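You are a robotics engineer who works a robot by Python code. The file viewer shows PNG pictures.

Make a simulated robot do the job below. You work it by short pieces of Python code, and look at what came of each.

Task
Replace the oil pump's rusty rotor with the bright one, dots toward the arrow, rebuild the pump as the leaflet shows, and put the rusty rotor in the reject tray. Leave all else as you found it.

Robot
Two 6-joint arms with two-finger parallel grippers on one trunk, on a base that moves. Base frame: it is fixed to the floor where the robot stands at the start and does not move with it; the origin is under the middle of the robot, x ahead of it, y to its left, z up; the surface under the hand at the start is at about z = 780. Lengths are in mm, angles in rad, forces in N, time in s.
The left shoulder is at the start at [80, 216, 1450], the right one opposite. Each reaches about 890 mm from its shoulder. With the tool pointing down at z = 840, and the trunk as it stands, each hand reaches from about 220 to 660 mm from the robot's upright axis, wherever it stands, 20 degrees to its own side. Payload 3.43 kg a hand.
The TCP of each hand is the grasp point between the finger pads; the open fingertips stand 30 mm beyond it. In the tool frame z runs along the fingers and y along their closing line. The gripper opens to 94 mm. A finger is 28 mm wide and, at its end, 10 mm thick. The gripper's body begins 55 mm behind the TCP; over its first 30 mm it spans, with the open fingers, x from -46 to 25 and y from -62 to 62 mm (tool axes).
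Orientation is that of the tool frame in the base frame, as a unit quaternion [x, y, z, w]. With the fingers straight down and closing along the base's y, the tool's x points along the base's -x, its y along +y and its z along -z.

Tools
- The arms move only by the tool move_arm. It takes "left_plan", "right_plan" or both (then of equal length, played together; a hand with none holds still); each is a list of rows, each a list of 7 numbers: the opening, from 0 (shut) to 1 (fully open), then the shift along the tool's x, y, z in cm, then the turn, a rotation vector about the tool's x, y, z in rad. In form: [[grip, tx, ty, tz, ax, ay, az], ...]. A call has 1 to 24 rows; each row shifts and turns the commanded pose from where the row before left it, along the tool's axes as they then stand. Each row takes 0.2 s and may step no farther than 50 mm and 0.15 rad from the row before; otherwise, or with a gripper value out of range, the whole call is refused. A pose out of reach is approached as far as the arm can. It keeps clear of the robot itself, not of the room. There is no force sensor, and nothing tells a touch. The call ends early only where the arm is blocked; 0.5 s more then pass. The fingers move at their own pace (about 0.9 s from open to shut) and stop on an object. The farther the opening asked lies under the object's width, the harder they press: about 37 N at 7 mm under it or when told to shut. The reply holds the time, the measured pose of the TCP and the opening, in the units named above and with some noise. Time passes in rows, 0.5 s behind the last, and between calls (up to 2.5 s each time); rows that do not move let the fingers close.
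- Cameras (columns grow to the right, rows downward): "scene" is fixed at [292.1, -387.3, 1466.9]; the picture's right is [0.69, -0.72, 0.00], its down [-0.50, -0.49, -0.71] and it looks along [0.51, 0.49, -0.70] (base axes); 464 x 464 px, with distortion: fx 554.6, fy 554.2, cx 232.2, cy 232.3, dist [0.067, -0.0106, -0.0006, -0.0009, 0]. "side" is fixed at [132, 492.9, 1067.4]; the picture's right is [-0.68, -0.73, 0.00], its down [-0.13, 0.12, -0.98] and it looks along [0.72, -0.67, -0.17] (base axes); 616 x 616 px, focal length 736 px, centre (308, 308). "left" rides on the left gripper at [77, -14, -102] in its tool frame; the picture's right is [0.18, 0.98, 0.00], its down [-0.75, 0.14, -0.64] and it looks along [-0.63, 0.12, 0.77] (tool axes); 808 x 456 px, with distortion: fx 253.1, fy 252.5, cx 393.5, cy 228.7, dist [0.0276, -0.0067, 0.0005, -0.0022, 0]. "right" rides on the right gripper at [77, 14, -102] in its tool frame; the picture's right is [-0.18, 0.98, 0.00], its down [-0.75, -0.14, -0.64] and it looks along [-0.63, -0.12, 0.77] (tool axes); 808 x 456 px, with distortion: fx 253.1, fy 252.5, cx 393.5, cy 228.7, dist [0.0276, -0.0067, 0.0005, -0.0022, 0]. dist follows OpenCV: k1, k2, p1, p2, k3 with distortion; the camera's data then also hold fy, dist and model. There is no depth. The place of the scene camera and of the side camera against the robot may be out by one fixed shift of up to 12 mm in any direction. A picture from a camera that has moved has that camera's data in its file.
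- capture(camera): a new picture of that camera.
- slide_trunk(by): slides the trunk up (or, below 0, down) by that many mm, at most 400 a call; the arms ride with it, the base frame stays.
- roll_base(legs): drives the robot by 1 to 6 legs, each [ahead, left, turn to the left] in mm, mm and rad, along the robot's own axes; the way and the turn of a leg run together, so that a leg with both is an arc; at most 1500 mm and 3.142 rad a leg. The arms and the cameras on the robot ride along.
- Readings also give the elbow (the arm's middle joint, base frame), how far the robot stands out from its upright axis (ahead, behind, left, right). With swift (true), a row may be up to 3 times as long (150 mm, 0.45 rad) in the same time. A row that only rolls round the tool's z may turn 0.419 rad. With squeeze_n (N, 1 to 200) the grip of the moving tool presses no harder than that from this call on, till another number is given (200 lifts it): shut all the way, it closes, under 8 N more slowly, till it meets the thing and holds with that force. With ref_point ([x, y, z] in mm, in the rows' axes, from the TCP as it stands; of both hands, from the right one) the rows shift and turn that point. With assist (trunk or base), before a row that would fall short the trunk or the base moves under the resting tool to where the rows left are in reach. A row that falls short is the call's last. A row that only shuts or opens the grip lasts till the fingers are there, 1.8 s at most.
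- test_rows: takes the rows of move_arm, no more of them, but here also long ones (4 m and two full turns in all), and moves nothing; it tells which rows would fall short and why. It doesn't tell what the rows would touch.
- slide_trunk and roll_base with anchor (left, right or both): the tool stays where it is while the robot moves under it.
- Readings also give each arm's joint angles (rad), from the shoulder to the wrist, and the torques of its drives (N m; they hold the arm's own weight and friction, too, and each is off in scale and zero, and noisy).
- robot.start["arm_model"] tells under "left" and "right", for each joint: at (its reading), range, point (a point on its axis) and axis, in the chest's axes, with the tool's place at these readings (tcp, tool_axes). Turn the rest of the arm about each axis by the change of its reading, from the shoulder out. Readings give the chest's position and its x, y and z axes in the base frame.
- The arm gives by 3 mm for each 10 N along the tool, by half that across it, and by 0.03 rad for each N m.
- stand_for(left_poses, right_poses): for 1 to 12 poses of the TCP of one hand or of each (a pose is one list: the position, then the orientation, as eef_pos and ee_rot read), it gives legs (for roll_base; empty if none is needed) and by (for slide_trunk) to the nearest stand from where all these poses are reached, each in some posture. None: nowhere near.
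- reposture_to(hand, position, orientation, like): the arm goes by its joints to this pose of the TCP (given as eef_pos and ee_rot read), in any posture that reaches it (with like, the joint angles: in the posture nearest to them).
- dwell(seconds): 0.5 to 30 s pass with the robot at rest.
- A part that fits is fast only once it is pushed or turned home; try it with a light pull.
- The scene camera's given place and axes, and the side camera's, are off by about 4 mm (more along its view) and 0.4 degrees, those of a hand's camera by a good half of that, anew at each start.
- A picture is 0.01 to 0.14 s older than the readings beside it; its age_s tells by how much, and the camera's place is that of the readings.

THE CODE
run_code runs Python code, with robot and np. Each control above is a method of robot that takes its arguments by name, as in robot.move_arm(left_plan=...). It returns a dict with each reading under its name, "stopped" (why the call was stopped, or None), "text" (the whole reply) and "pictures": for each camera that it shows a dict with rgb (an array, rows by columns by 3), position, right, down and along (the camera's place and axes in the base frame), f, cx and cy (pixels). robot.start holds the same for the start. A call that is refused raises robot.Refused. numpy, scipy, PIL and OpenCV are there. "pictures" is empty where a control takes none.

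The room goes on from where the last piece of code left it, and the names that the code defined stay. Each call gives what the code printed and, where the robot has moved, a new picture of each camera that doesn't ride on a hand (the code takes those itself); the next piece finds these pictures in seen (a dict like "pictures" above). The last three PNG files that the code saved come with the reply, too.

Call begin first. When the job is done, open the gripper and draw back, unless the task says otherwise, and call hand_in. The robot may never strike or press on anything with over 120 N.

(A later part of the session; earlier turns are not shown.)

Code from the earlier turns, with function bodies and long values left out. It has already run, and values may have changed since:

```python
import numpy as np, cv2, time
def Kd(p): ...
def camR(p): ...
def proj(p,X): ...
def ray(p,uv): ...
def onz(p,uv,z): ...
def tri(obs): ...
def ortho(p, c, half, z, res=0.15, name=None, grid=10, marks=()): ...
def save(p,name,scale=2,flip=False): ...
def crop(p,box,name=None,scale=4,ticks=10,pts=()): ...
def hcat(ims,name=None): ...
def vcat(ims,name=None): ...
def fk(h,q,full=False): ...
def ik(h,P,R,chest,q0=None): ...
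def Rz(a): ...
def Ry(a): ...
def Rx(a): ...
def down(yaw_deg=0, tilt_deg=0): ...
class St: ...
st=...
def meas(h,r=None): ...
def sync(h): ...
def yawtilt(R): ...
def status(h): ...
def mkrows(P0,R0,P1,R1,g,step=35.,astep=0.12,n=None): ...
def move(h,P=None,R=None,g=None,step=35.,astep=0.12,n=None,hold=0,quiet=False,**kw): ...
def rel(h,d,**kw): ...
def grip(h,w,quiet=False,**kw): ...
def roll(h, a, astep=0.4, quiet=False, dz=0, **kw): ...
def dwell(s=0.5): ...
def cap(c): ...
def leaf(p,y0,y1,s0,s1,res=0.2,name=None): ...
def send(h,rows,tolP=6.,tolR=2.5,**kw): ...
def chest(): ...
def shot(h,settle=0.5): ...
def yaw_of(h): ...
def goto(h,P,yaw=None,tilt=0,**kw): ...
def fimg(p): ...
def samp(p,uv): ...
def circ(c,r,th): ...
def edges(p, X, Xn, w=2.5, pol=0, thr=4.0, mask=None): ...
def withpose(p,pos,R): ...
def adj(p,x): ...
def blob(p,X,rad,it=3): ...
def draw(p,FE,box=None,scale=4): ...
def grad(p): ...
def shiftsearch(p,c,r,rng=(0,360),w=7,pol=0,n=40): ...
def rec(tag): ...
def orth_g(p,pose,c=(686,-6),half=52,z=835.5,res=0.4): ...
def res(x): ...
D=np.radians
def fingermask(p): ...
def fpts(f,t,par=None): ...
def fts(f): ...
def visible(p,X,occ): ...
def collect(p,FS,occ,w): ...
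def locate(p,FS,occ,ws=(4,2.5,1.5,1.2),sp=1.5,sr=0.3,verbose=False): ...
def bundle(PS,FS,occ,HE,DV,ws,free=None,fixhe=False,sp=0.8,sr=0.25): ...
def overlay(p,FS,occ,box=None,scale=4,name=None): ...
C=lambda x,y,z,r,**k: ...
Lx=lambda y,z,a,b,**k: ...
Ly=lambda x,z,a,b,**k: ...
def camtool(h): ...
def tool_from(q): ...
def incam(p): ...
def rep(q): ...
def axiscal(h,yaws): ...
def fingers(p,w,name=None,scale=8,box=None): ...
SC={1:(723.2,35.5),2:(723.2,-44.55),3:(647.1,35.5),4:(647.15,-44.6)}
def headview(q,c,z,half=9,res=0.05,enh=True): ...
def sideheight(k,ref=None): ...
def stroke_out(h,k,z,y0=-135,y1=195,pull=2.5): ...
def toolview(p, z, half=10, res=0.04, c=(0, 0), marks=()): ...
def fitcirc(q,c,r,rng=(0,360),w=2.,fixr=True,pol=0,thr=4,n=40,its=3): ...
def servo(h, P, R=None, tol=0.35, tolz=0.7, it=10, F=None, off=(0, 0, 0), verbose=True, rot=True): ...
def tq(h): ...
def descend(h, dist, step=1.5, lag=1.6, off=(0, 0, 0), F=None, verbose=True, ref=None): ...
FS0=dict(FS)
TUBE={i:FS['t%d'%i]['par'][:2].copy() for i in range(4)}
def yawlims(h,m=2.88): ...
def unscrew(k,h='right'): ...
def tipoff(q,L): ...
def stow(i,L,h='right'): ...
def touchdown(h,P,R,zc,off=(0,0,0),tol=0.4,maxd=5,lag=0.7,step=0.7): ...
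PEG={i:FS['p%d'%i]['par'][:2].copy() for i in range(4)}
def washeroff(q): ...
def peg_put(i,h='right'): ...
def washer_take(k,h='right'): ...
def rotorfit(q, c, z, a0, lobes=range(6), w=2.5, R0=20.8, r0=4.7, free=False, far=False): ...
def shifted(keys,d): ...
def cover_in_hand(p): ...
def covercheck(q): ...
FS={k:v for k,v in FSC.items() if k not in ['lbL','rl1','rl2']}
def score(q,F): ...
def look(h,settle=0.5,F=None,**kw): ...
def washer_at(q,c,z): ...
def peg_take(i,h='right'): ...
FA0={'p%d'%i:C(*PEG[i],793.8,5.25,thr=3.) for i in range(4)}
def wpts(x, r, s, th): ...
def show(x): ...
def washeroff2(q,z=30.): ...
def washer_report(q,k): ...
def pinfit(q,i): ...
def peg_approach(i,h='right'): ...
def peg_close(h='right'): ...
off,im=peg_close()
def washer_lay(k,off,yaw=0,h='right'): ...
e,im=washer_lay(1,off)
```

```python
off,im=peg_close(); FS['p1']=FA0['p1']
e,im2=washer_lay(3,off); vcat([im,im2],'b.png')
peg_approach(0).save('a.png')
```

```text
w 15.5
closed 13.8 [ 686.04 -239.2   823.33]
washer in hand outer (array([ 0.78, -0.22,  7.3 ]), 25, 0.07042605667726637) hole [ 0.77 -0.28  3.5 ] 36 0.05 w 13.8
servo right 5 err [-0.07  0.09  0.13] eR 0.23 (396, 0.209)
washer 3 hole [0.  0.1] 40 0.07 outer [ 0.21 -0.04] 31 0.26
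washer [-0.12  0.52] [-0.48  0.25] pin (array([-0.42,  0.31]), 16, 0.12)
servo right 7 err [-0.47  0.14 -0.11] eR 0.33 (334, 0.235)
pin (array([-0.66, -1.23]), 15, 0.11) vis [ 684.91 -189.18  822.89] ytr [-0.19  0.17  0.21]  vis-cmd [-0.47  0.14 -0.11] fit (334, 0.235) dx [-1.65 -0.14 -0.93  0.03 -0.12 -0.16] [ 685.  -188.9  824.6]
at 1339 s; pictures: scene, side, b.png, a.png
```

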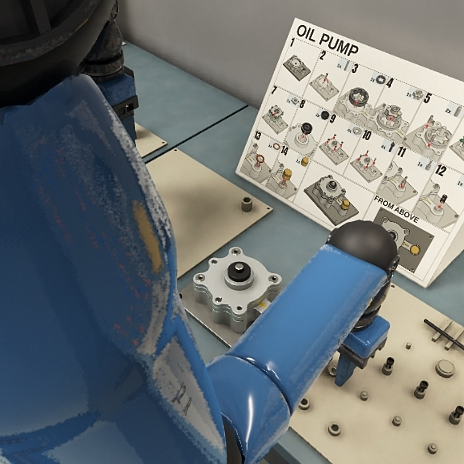

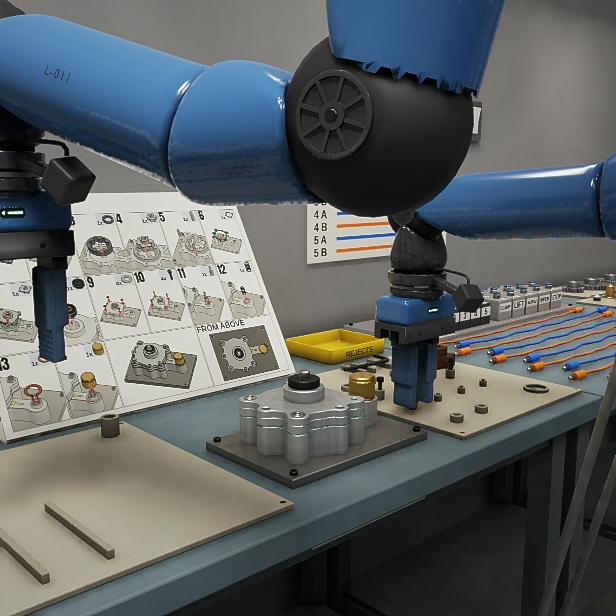

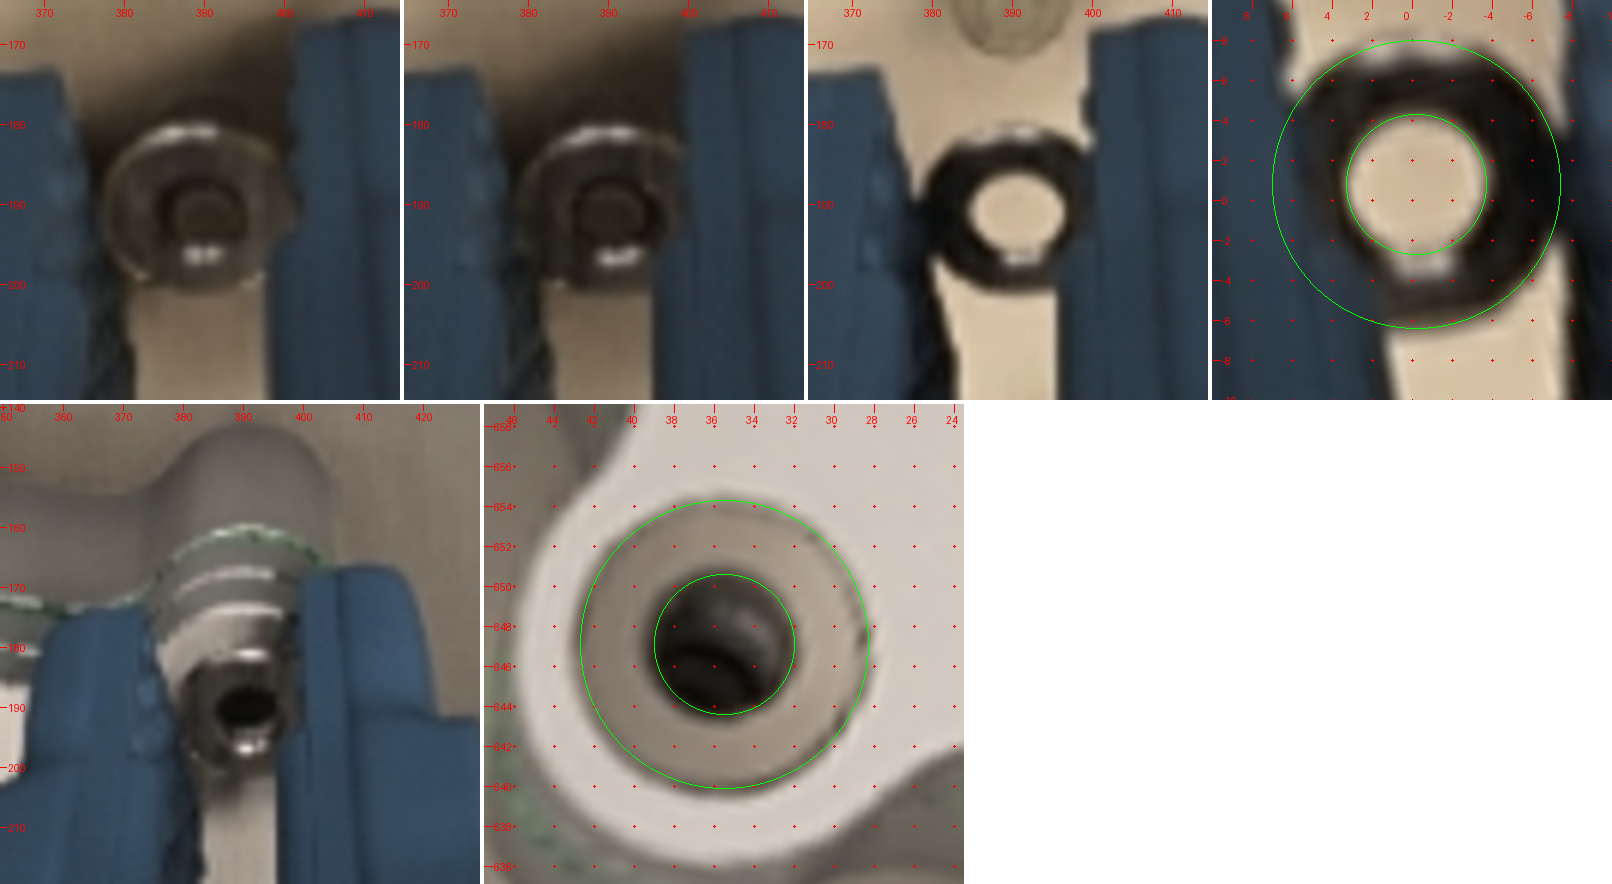

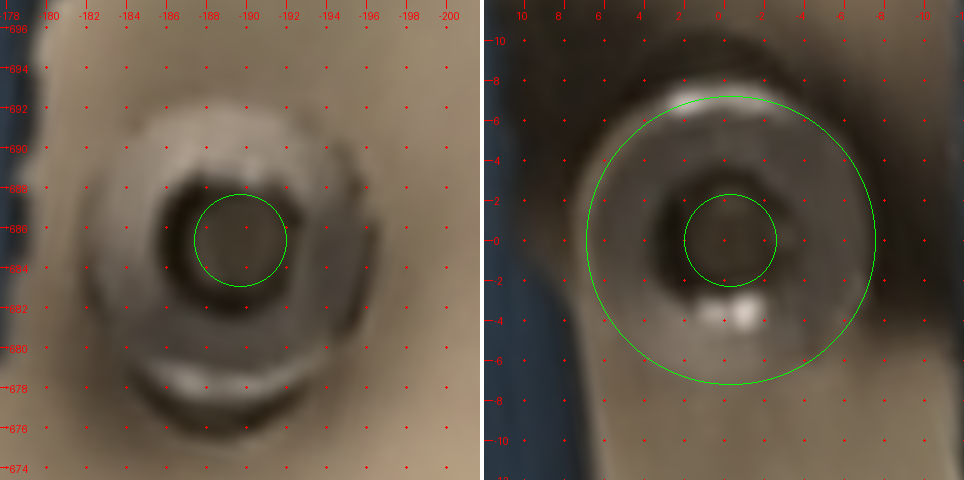

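```python
off,im=peg_close(); FS['p0']=FA0['p0']
e,im2=washer_lay(4,off); vcat([im,im2],'b.png')
def washer_view(k,h='right'):
    P=st.cmd[h][0]; goto(h,(P[0],P[1],max(P[2],905)),quiet=True); goto(h,(SC[k][0]+45,SC[k][1]-10,905),0,quiet=True); q=look(h)
    return washer_report(q,k),ortho(q,SC[k],12,837.5,0.06,grid=2,marks=[(*SC[k],7.2),(*SC[k],3.5)])
R_=[washer_view(k) for k in (1,2,3,4)]; hcat([r[1] for r in R_],'a.png')
```

```text
w 17.5
closed 13.5 [ 685.27 -189.76  822.83]
washer in hand outer (array([-0.37, -0.12,  7.3 ]), 23, 0.06702221833488821) hole [-0.34 -0.27  3.5 ] 39 0.09 w 13.5
servo right 2 err [-0.1  -0.16 -0.34] eR 0.19 (459, 0.164)
washer 4 hole [ 0.12 -0.82] 40 0.28 outer [-0.23 -0.28] 36 0.23
washer 1 hole [-0.12 -0.27] 36 0.12 outer [-0.3  -0.57] 40 0.05
washer 2 hole [0.05 0.22] 24 0.17 outer [-1.69  0.44] 40 0.06
washer 3 hole [ 0.05 -0.21] 40 0.33 outer [ 0.16 -0.05] 38 0.4
washer 4 hole [-0.01 -0.55] 37 0.23 outer [-0.18 -0.51] 40 0.07
at 1368 s; pictures: scene, side, b.png, a.png
```

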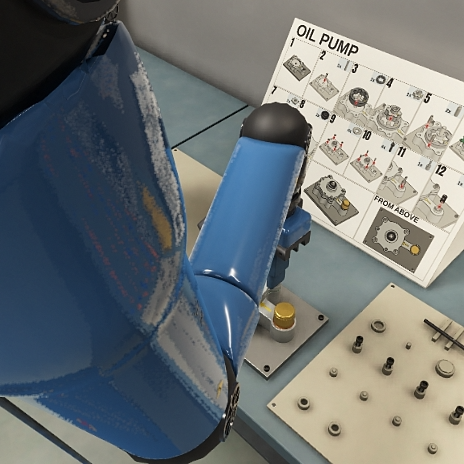

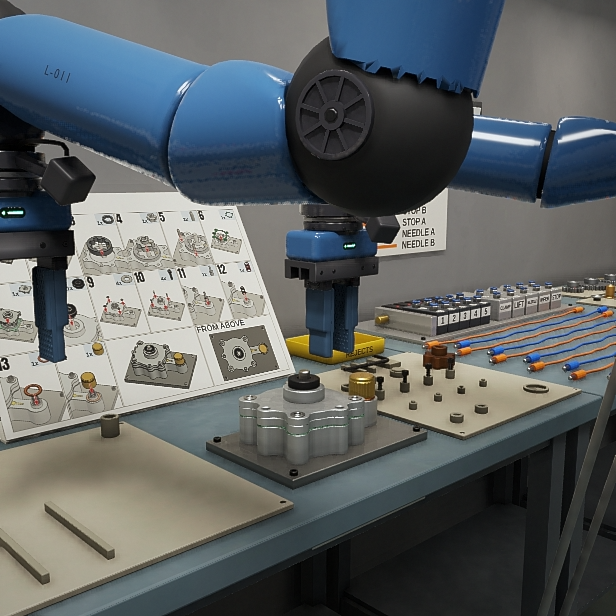

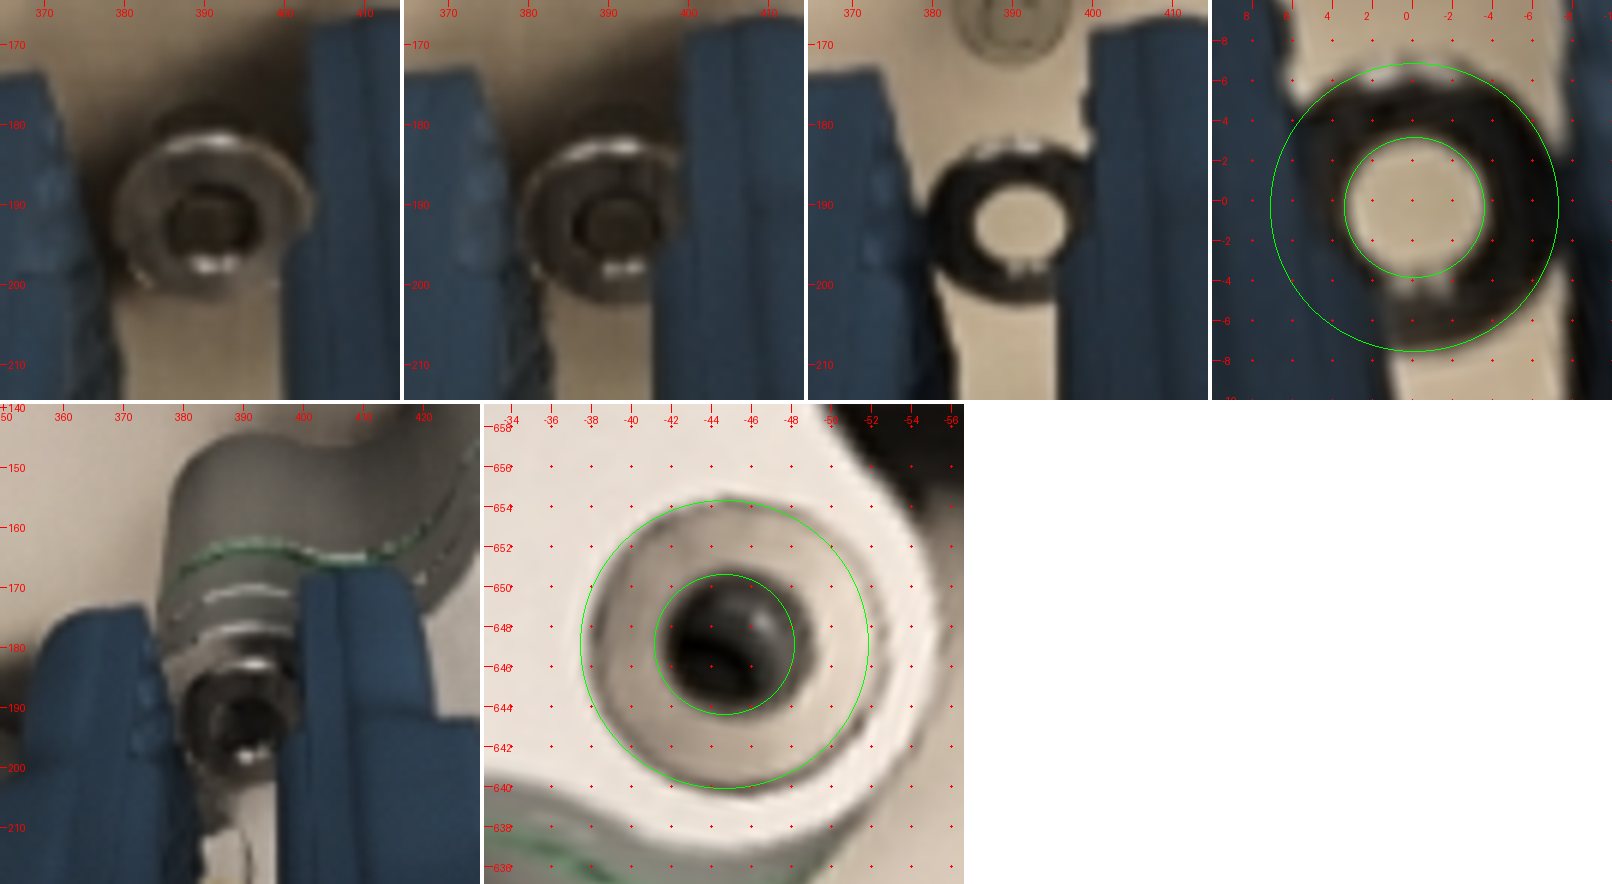

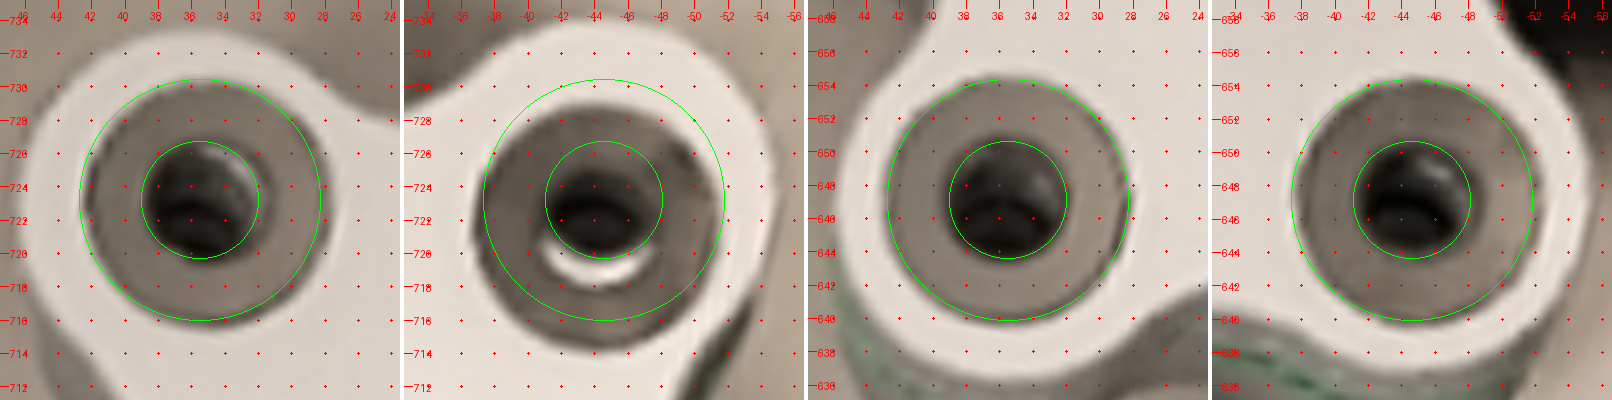

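```python
def centre(k,yaw,h='right'):
    P=st.cmd[h][0]; goto(h,(P[0],P[1],max(P[2],905)),quiet=True); grip(h,23,quiet=True); goto(h,(*SC[k],905),yaw,quiet=True)
    off=np.array((0,-0.25,0)); R=down(yaw); u=R[:2,1]
    move(h,(*SC[k],880),quiet=True,step=15)
    servo(h,(*SC[k],871),R,tol=0.6,off=off,verbose=False,it=5)
    for j in range(4):
        q=servo(h,(*SC[k],866.8),R,tol=0.3,tolz=0.3,off=off,it=4,verbose=False)
        if abs(q['err'][:2]@u)<0.22 and q['err'][2]<0.25: break
    print('centre',k,q['err'],q['fit'])
    grip(h,15.5,quiet=True,squeeze_n=7); grip(h,0,squeeze_n=7,quiet=True); q=look(h); print('closed',q['w'],q['T'][0]+q['T'][1]@off-(*SC[k],866.7))
    a=crop(q,(365,165,415,215),scale=8)
    grip(h,19,quiet=True); grip(h,23,quiet=True); rel(h,(0,0,38),quiet=True,step=13)
    e,im=washer_view(k); return hcat([a,im])
V=[centre(2,-104.5),centre(1,-25),centre(4,-15)]; vcat([hcat(V[:2]),V[2]],'a.png')
```

```text
centre 2 [-0.1  -0.27  0.22] (312, 0.222)
closed 13.8 [-1.59  0.79  0.31]
washer 2 hole [0.42 0.57] 19 0.05 outer [-2.02 -1.03] 40 0.31
centre 1 [ 0.08 -0.11  0.01] (519, 0.214)
closed 13.6 [ 0.08 -0.13  0.11]
washer 1 hole [-0.14  0.32] 32 0.16 outer [-0.31  0.09] 40 0.09
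centre 4 [-0.67  0.19 -0.15] (438, 0.174)
closed 14.2 [-0.23  0.2   0.  ]
washer 4 hole [ 0.28 -0.45] 38 0.12 outer [ 0.12 -0.53] 40 0.09
at 1425 s; pictures: scene, side, a.png
```

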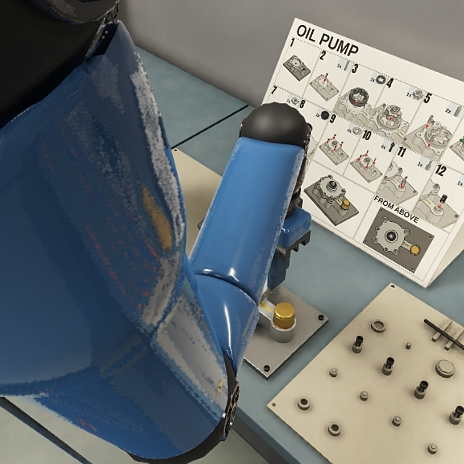

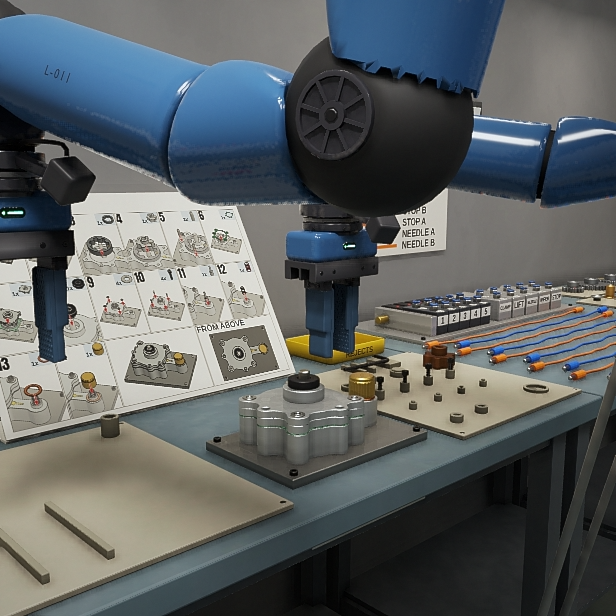

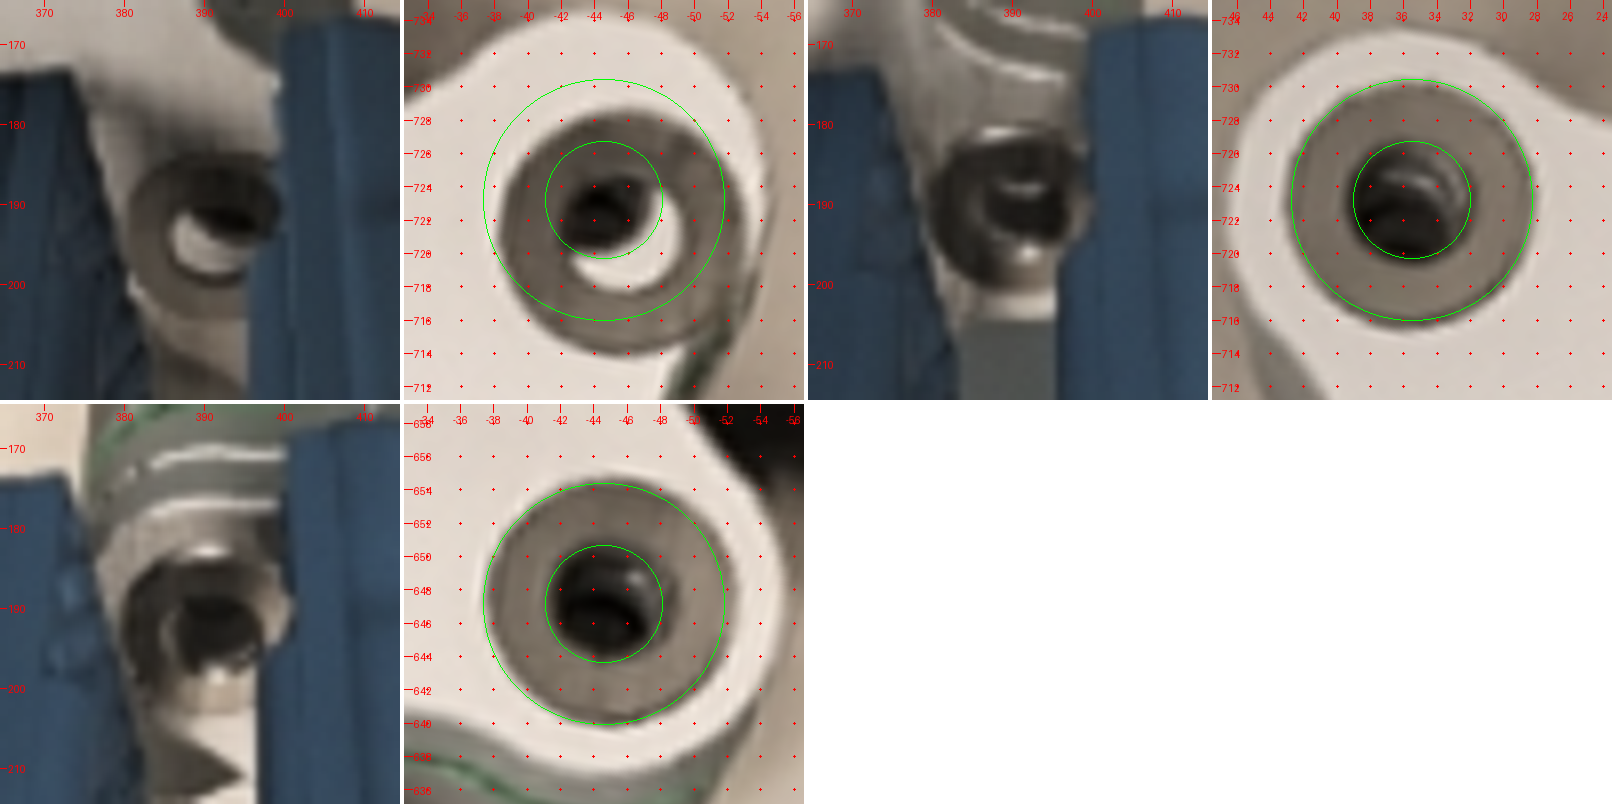

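```python
def relay(k,e,yaw=0,h='right'):
    c=np.array(SC[k])+e; R=down(yaw); off=np.array((0,-0.25,0))
    P=st.cmd[h][0]; goto(h,(P[0],P[1],max(P[2],905)),quiet=True); grip(h,21,quiet=True); goto(h,(*c,905),yaw,quiet=True)
    move(h,(*c,880),quiet=True,step=15); servo(h,(*c,872),R,tol=0.6,off=off,verbose=False,it=5)
    q=touchdown(h,c,R,867.0,off=off,tol=0.35,lag=0.5)
    grip(h,0,squeeze_n=10,quiet=True); q=look(h); print('closed',q['w'],q['T'][0]); a=crop(q,(365,165,415,215),scale=8)
    if not 13<q['w']<15.5: a.save('a.png'); raise RuntimeError('bad grip')
    rel(h,(0,0,3),quiet=True); rel(h,(0,0,25),quiet=True,step=10); rel(h,(25,0,0),quiet=True,step=13); q=look(h); o,x=washeroff2(q,30); b=toolview(q,30,res=0.05,marks=[(o[0],o[1],7.2),(o[0],o[1],3.5)])
    o=np.array([x[0],x[1],0])
    rel(h,(-25,0,0),quiet=True,step=13); move(h,(*SC[k],878),quiet=True,step=10)
    servo(h,(*SC[k],871),R,tol=0.6,off=o,verbose=False,it=5)
    q=servo(h,(SC[k][0],SC[k][1]+0.2,867.3),R,tol=0.25,tolz=0.4,off=o,it=10)
    grip(h,18.5,quiet=True); grip(h,23,quiet=True); rel(h,(0,0,38),quiet=True,step=13)
    e,im=washer_view(k); return e,hcat([a,b,im])
e,im=relay(2,np.array([-2.0,-1.1])); im.save('a.png')
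```

```text
servo right 7 err [ 0.23 -0.18 -0.04] eR 0.15 (491, 0.236)
touch [868.53 868.09 866.84 866.81 866.62 866.58] aim 865.10 xy err [ 0.32 -0.4 ]
closed 13.8 [721.52 -45.69 866.6 ]
washer in hand outer (array([-0.73, -0.41,  7.3 ]), 25, 0.19985916941965315) hole [-0.73 -0.37  3.5 ] 35 0.04 w 13.8
servo right 6 err [ 0.07 -0.14 -0.27] eR 0.22 (468, 0.225)
washer 2 hole [-0.08  0.19] 24 0.09 outer [-0.42  0.26] 40 0.06
at 1468 s; pictures: scene, side, a.png
```

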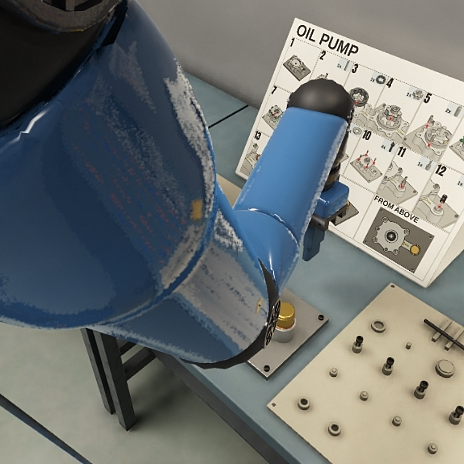

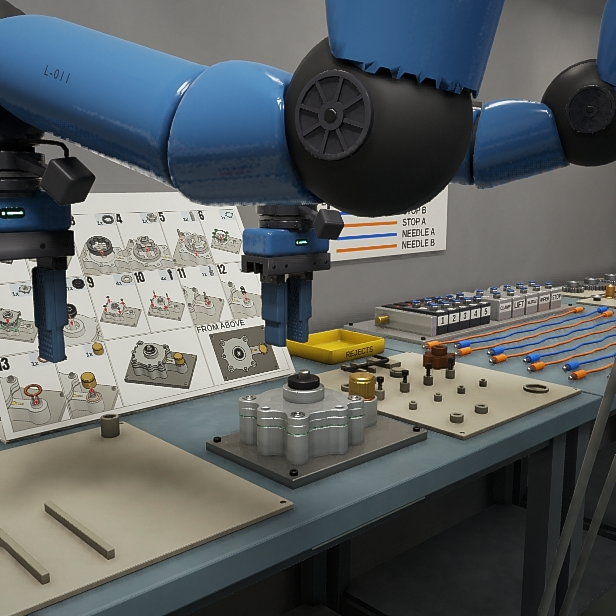

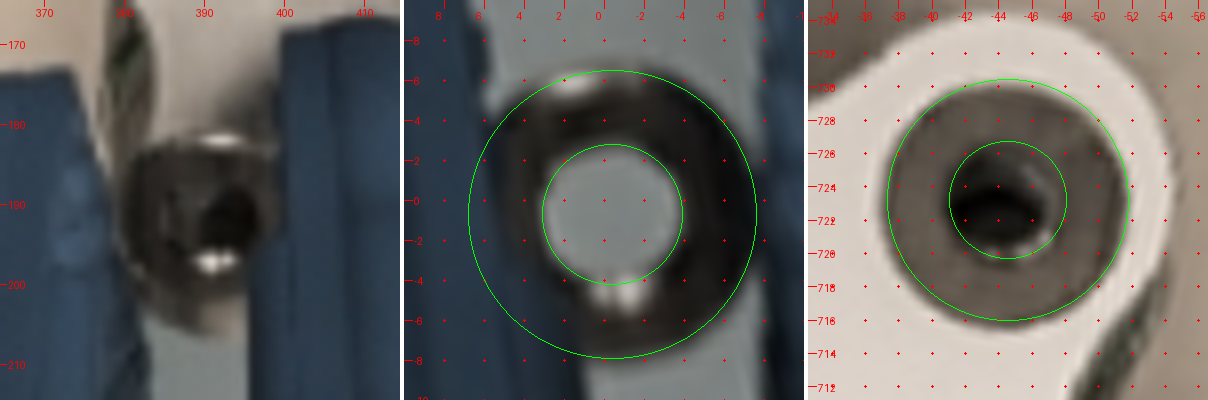

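```python
def screw_take(i,h='right'):
    P=st.cmd[h][0]; goto(h,(P[0],P[1],max(P[2],910)),quiet=True); goto(h,(P[0],min(P[1],-150),910),0,quiet=True); grip(h,22,quiet=True)
    goto(h,(*TUBE[i],880),0,quiet=True)
    q=servo(h,(*TUBE[i],858),down(0),tol=0.8,it=3,verbose=False,off=(0,-0.3,0))
    x,n,m=fitcirc(q,(*TUBE[i],814.6),4.85,(-100,100),w=2.5); print('head',x[:2]-TUBE[i],n,round(m,2))
    q=servo(h,(*TUBE[i],841.2),down(0),tol=0.4,tolz=0.45,it=7,off=(0,-0.3,0))
    grip(h,0,squeeze_n=200,quiet=True); q=look(h); L=q['T'][0][2]-786.8; print('closed',q['w'],q['T'][0],'L',L)
    assert 7<q['w']<10.5
    rel(h,(0,0,14),quiet=True,step=7); rel(h,(0,0,30),quiet=True,step=15); FS['t%d'%i]=FS0['t%d'%i]
    rel(h,(-25,0,10),quiet=True); q=look(h); off=tipoff(q,L)
    return off,toolview(q,L,res=0.05,marks=[(off[0],off[1],2.6)])
def screw_insert(k,off,h='right'):
    P=st.cmd[h][0]; goto(h,(P[0],P[1],925),quiet=True); goto(h,(SC[k][0],-150,930),quiet=True); goto(h,(*SC[k],930),quiet=True)
    servo(h,(*SC[k],846),down(0),off=off,tol=0.6,verbose=False,it=5)
    for tr in range(4):
        servo(h,(*SC[k],839),down(0),off=off,tol=0.3)
        b,q=descend(h,6,1.2,off=off,verbose=False,lag=1.3)
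        print('entry',b,q['T'][0]+q['T'][1]@off-(*SC[k],0))
        if not b: break
        rel(h,(0,0,5),quiet=True)
    else: raise RuntimeError('no entry')
    rel(h,(0,0,-9),quiet=True,step=5)
    servo(h,(*SC[k],822.5),down(0),off=off,tol=0.35,it=6)
    b,q=descend(h,8,1.0,off=off,lag=1.2); print('contact',b,q['T'][0])
    return q
off,im=screw_take(3)
q=screw_insert(2,off)
hcat([im,crop(q,(350,140,430,220),scale=6)],'a.png')
```

```text
head [ 0.12 -0.58] 40 0.16
servo right 3 err [-0.18  0.36  0.22] eR 0.28 (201, 0.199)
closed 7.6 [ 740.33 -338.9   841.28] L 54.479768958963405
tip [-0.57 -1.18  2.6 ] 39 0.1
servo right 6 err [-0.14  0.27  0.49] eR 0.13 (590, 0.187)
entry False [ -0.51  -0.96 833.14]
servo right 5 err [-0.2   0.31  0.3 ] eR 0.13 (547, 0.145)
  aim 876.0 pt [723.25 -45.27 821.29] lag -0.21 w 7.6 [-0.54 15.57 10.19  0.32  0.55  0.18]
  aim 875.0 pt [722.99 -45.68 820.14] lag -0.36 w 7.6 [-0.71 16.72 10.27  0.35  0.69  0.15]
  aim 874.0 pt [722.96 -45.7  820.13] lag 0.63 w 7.6 [-0.59 16.45 10.34  0.37  1.07  0.18]
  aim 873.0 pt [722.98 -45.68 820.13] lag 1.63 w 7.6 [-0.38 14.87  9.44  0.24  0.79  0.17]
contact True [722.71 -44.34 874.61]
at 1514 s; pictures: scene, side, a.png
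```

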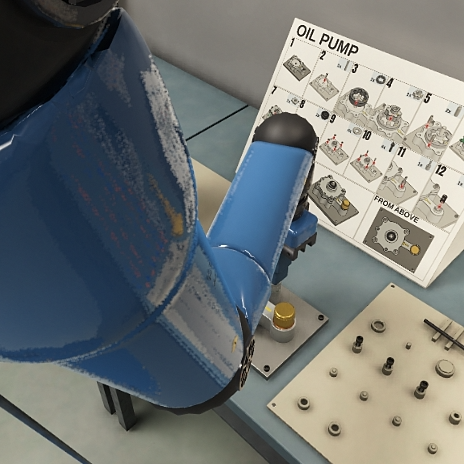

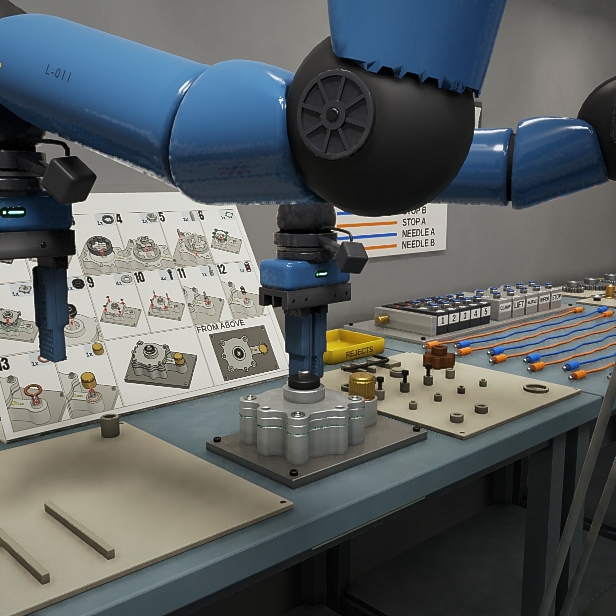

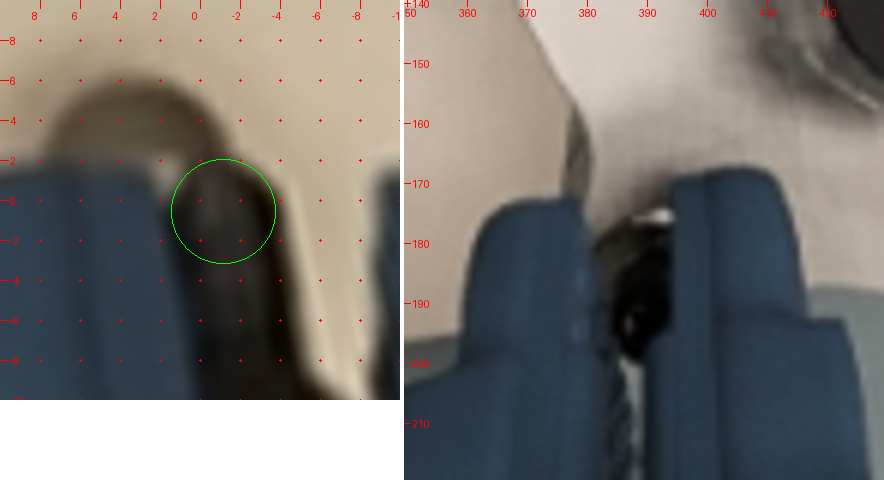

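```python
import inspect
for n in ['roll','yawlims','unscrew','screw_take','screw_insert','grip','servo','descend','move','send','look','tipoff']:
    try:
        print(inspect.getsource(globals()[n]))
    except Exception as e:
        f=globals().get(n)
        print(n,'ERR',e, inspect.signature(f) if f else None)
status('right')
q=look('right'); rep(q)
print(yawlims('right'), yaw_of('right'))
```

```text
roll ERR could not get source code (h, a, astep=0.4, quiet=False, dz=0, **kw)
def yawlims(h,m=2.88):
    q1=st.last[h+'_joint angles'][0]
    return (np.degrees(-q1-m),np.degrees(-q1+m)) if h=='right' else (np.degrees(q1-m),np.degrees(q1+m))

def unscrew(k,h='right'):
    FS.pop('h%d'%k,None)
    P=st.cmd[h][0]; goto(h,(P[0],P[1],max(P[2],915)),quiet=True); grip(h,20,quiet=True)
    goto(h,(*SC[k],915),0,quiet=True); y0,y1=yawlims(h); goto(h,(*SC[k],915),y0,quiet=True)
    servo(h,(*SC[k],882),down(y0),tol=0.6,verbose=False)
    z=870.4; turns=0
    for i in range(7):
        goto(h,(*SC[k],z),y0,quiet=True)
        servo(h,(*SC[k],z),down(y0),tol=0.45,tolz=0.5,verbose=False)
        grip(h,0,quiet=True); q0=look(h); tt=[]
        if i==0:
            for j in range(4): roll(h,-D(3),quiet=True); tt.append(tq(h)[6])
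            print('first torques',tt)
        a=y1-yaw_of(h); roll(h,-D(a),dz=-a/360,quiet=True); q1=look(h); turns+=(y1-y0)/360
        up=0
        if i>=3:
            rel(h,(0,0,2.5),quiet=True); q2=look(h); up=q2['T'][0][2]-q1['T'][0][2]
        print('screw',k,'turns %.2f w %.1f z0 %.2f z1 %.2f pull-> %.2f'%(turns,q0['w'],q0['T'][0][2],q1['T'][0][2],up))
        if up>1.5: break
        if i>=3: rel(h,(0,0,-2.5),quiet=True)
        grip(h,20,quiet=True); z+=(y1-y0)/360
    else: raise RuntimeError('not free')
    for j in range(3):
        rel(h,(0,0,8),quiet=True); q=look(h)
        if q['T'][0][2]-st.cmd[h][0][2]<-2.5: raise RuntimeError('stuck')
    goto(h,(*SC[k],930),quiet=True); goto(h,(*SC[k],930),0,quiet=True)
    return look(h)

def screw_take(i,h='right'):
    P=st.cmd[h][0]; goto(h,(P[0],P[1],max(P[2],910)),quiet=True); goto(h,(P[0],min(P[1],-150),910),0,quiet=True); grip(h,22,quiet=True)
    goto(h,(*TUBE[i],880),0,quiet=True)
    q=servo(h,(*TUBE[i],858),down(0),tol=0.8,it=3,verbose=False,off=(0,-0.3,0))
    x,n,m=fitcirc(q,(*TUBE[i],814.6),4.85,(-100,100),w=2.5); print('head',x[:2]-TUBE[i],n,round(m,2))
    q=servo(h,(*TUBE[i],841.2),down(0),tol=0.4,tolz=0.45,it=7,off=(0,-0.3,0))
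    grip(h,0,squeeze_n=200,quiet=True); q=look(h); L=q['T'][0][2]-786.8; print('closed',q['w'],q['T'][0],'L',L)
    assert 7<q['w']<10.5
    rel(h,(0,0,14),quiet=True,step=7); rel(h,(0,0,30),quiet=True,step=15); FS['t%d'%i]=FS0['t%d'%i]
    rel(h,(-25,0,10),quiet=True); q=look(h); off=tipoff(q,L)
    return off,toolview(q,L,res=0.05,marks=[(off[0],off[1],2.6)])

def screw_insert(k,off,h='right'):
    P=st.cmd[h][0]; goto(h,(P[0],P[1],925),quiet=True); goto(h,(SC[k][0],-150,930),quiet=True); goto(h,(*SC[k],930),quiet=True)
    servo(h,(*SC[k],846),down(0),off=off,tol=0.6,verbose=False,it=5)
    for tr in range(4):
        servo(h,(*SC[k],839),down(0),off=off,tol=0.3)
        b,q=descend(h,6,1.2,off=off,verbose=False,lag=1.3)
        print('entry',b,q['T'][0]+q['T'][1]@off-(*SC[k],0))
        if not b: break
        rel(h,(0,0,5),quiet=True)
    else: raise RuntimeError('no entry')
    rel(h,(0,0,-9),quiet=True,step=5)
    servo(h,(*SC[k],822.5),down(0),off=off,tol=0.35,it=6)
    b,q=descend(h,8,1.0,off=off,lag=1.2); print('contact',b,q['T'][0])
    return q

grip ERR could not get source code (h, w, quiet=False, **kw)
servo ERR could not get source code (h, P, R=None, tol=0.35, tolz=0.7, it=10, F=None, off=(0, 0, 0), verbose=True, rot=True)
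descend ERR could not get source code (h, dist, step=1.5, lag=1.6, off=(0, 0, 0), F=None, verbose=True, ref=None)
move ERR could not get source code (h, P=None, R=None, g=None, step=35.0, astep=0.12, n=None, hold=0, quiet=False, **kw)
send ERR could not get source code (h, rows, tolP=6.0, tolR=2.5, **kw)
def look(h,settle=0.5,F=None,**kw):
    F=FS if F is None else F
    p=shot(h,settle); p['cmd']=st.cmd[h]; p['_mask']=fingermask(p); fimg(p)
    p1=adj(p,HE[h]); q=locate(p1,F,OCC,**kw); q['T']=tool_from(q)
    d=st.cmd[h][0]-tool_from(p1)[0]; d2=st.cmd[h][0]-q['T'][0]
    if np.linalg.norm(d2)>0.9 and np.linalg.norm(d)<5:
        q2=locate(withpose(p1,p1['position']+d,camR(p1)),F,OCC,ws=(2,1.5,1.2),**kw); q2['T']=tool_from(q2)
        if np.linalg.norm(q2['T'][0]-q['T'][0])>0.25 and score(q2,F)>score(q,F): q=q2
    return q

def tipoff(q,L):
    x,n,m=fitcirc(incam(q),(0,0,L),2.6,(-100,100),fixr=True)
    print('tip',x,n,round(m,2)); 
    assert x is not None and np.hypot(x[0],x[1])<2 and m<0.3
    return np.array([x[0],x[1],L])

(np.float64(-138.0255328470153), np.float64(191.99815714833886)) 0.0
at 1514 s; pictures: scene, side
```

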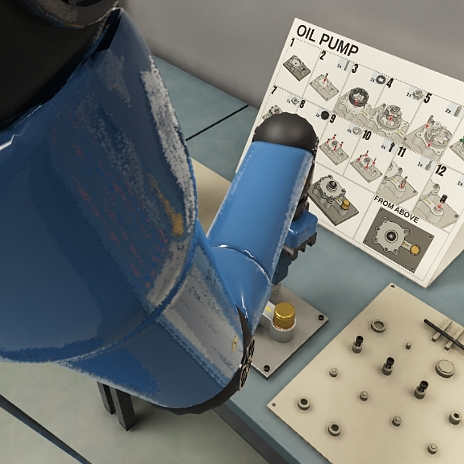

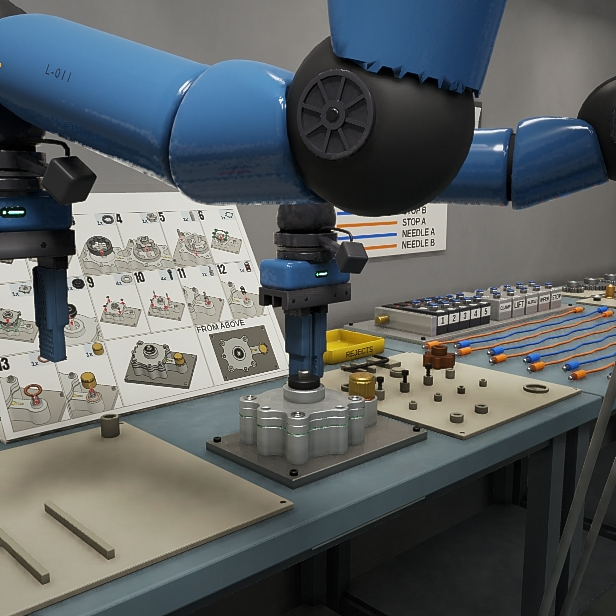

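```python
print(status('right')); print(rep(q)); print(q['T'][0], q['w'], st.cmd['right'][0])
save(q['rgb'],'a.png') if False else None
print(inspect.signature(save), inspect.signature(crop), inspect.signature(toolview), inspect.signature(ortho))
print(list(FS.keys()))
from PIL import Image
Image.fromarray(q['rgb']).resize((1616,912),Image.LANCZOS).save('a.png')
```

```text
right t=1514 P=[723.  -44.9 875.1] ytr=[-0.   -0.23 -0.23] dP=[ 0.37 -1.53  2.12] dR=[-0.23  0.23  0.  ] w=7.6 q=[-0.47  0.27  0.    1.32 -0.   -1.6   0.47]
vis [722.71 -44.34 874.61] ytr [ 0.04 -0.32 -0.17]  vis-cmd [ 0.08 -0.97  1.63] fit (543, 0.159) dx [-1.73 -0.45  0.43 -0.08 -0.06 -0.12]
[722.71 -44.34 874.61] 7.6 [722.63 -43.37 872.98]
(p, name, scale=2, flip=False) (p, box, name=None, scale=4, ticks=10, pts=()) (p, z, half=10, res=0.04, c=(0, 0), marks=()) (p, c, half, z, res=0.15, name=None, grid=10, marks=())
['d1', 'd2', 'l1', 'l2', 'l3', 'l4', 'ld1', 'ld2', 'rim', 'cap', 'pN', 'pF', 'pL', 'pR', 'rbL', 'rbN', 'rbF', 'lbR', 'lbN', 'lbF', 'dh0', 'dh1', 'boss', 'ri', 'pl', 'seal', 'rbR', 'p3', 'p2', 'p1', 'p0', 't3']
at 1514 s; pictures: a.png
```

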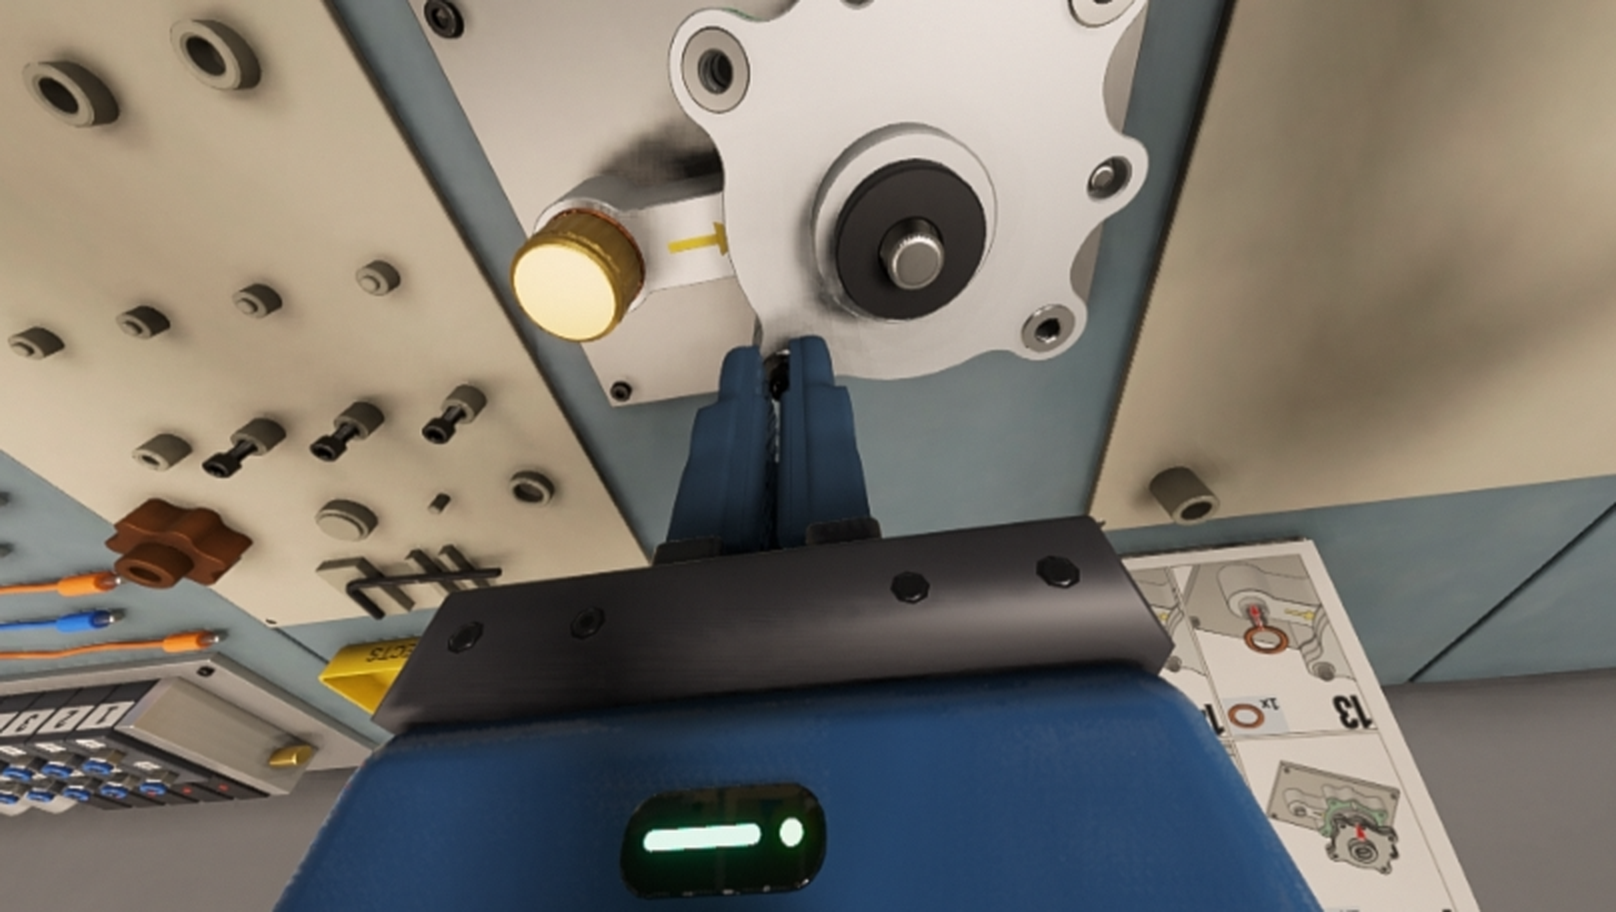

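```python
h='right'
def stroke(k,z,press=1.0,h='right',pull=False,first=False,ang=None):
    y0,y1=yawlims(h)
    P=st.cmd[h][0]
    goto(h,(P[0],P[1],P[2]),y1,quiet=True)
    servo(h,(*SC[k],z),down(y1),tol=0.4,tolz=0.5,verbose=False)
    grip(h,0,quiet=True); qa=look(h)
    if press: rel(h,(0,0,-press),quiet=True)
    q0=look(h)
    a=(y1-y0) if ang is None else ang
    tt=[]
    for j in range(3):
        roll(h,D(a/3),dz=a/3/360,quiet=True); tt.append(round(float(tq(h)[6]),2))
    q1=look(h)
    up=None
    if pull:
        rel(h,(0,0,press+2.5),quiet=True); q2=look(h); up=q2['T'][0][2]-q1['T'][0][2]
        rel(h,(0,0,-2.5),quiet=True)
    elif press: rel(h,(0,0,press),quiet=True)
    print('screw',k,'w %.1f->%.1f zgrip %.2f z0 %.2f z1 %.2f aim %.2f'%(qa['w'],q1['w'],qa['T'][0][2],q0['T'][0][2],q1['T'][0][2],q1['cmd'][0][2]),'xy',(q1['T'][0][:2]-SC[k]).round(2),'tq',tt,'pull',up)
    grip(h,20,quiet=True)
    return q1
rel(h,(0,0,1.2),quiet=True)
grip(h,20,quiet=True)
q=look(h); print(rep(q))
Image.fromarray(q['rgb'][120:260,320:460]).resize((840,840),Image.LANCZOS).save('a.png')
q1=stroke(2,874.4,press=1.5,pull=True)
```

```text
vis [723.91 -43.47 874.21] ytr [0.02 0.08 0.14]  vis-cmd [ 1.28 -0.1   0.03] fit (534, 0.171) dx [-0.22 -0.25 -0.26  0.02  0.07 -0.08]
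screw 2 w 8.3->7.7 zgrip 874.13 z0 874.10 z1 873.24 aim 871.98 xy [0.4  0.37] tq [0.22, 0.21, 0.23] pull 0.02432739991809285
at 1529 s; pictures: scene, side, a.png
```

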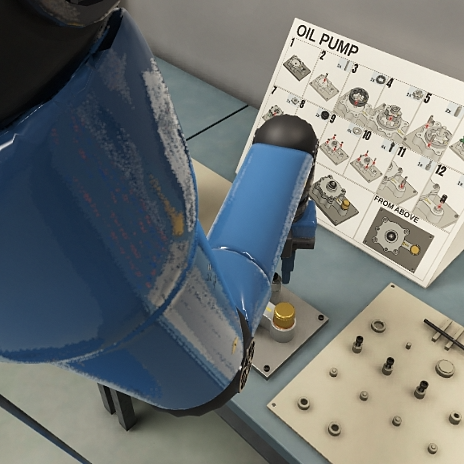

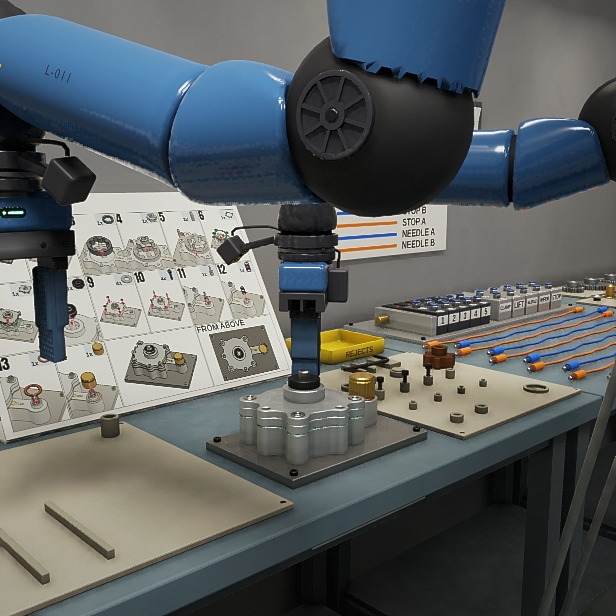

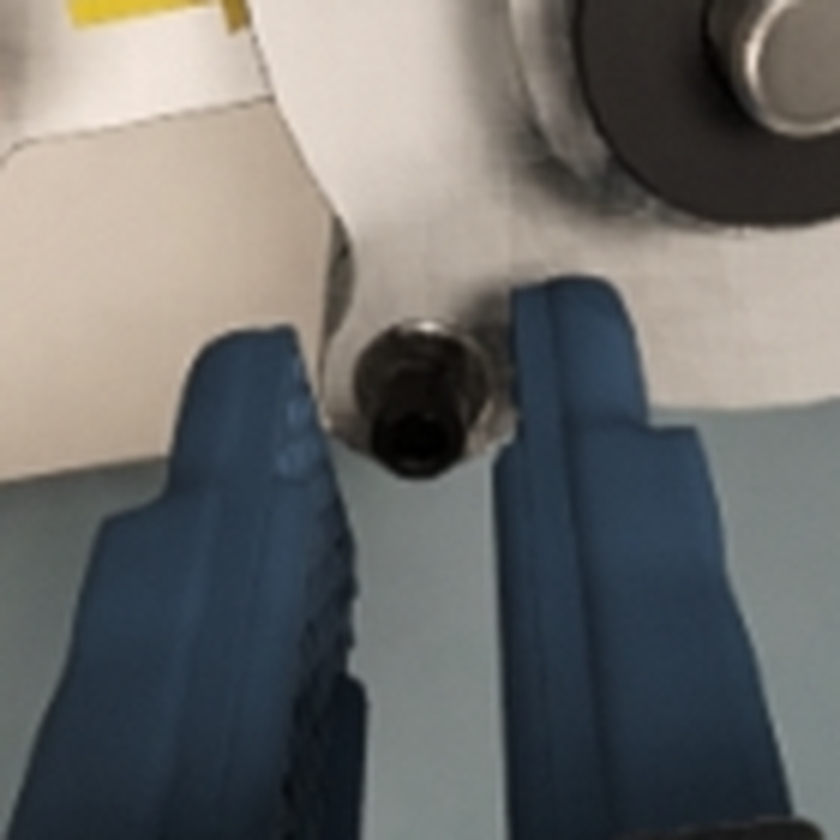

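```python
for z in (873.3,872.4,871.5):
    q1=stroke(2,z,press=0.7)
```

```text
screw 2 w 8.5->8.5 zgrip 873.95 z0 873.96 z1 872.96 aim 871.68 xy [ 0.47 -0.02] tq [0.14, 0.2, 0.23] pull None
screw 2 w 7.5->7.5 zgrip 872.44 z0 872.44 z1 871.58 aim 870.78 xy [-0.17 -0.66] tq [0.16, 0.22, 0.17] pull None
screw 2 w 8.4->8.4 zgrip 871.91 z0 871.91 z1 870.91 aim 869.88 xy [-0.12 -0.32] tq [0.19, 0.19, 0.17] pull None
at 1579 s; pictures: scene, side
```

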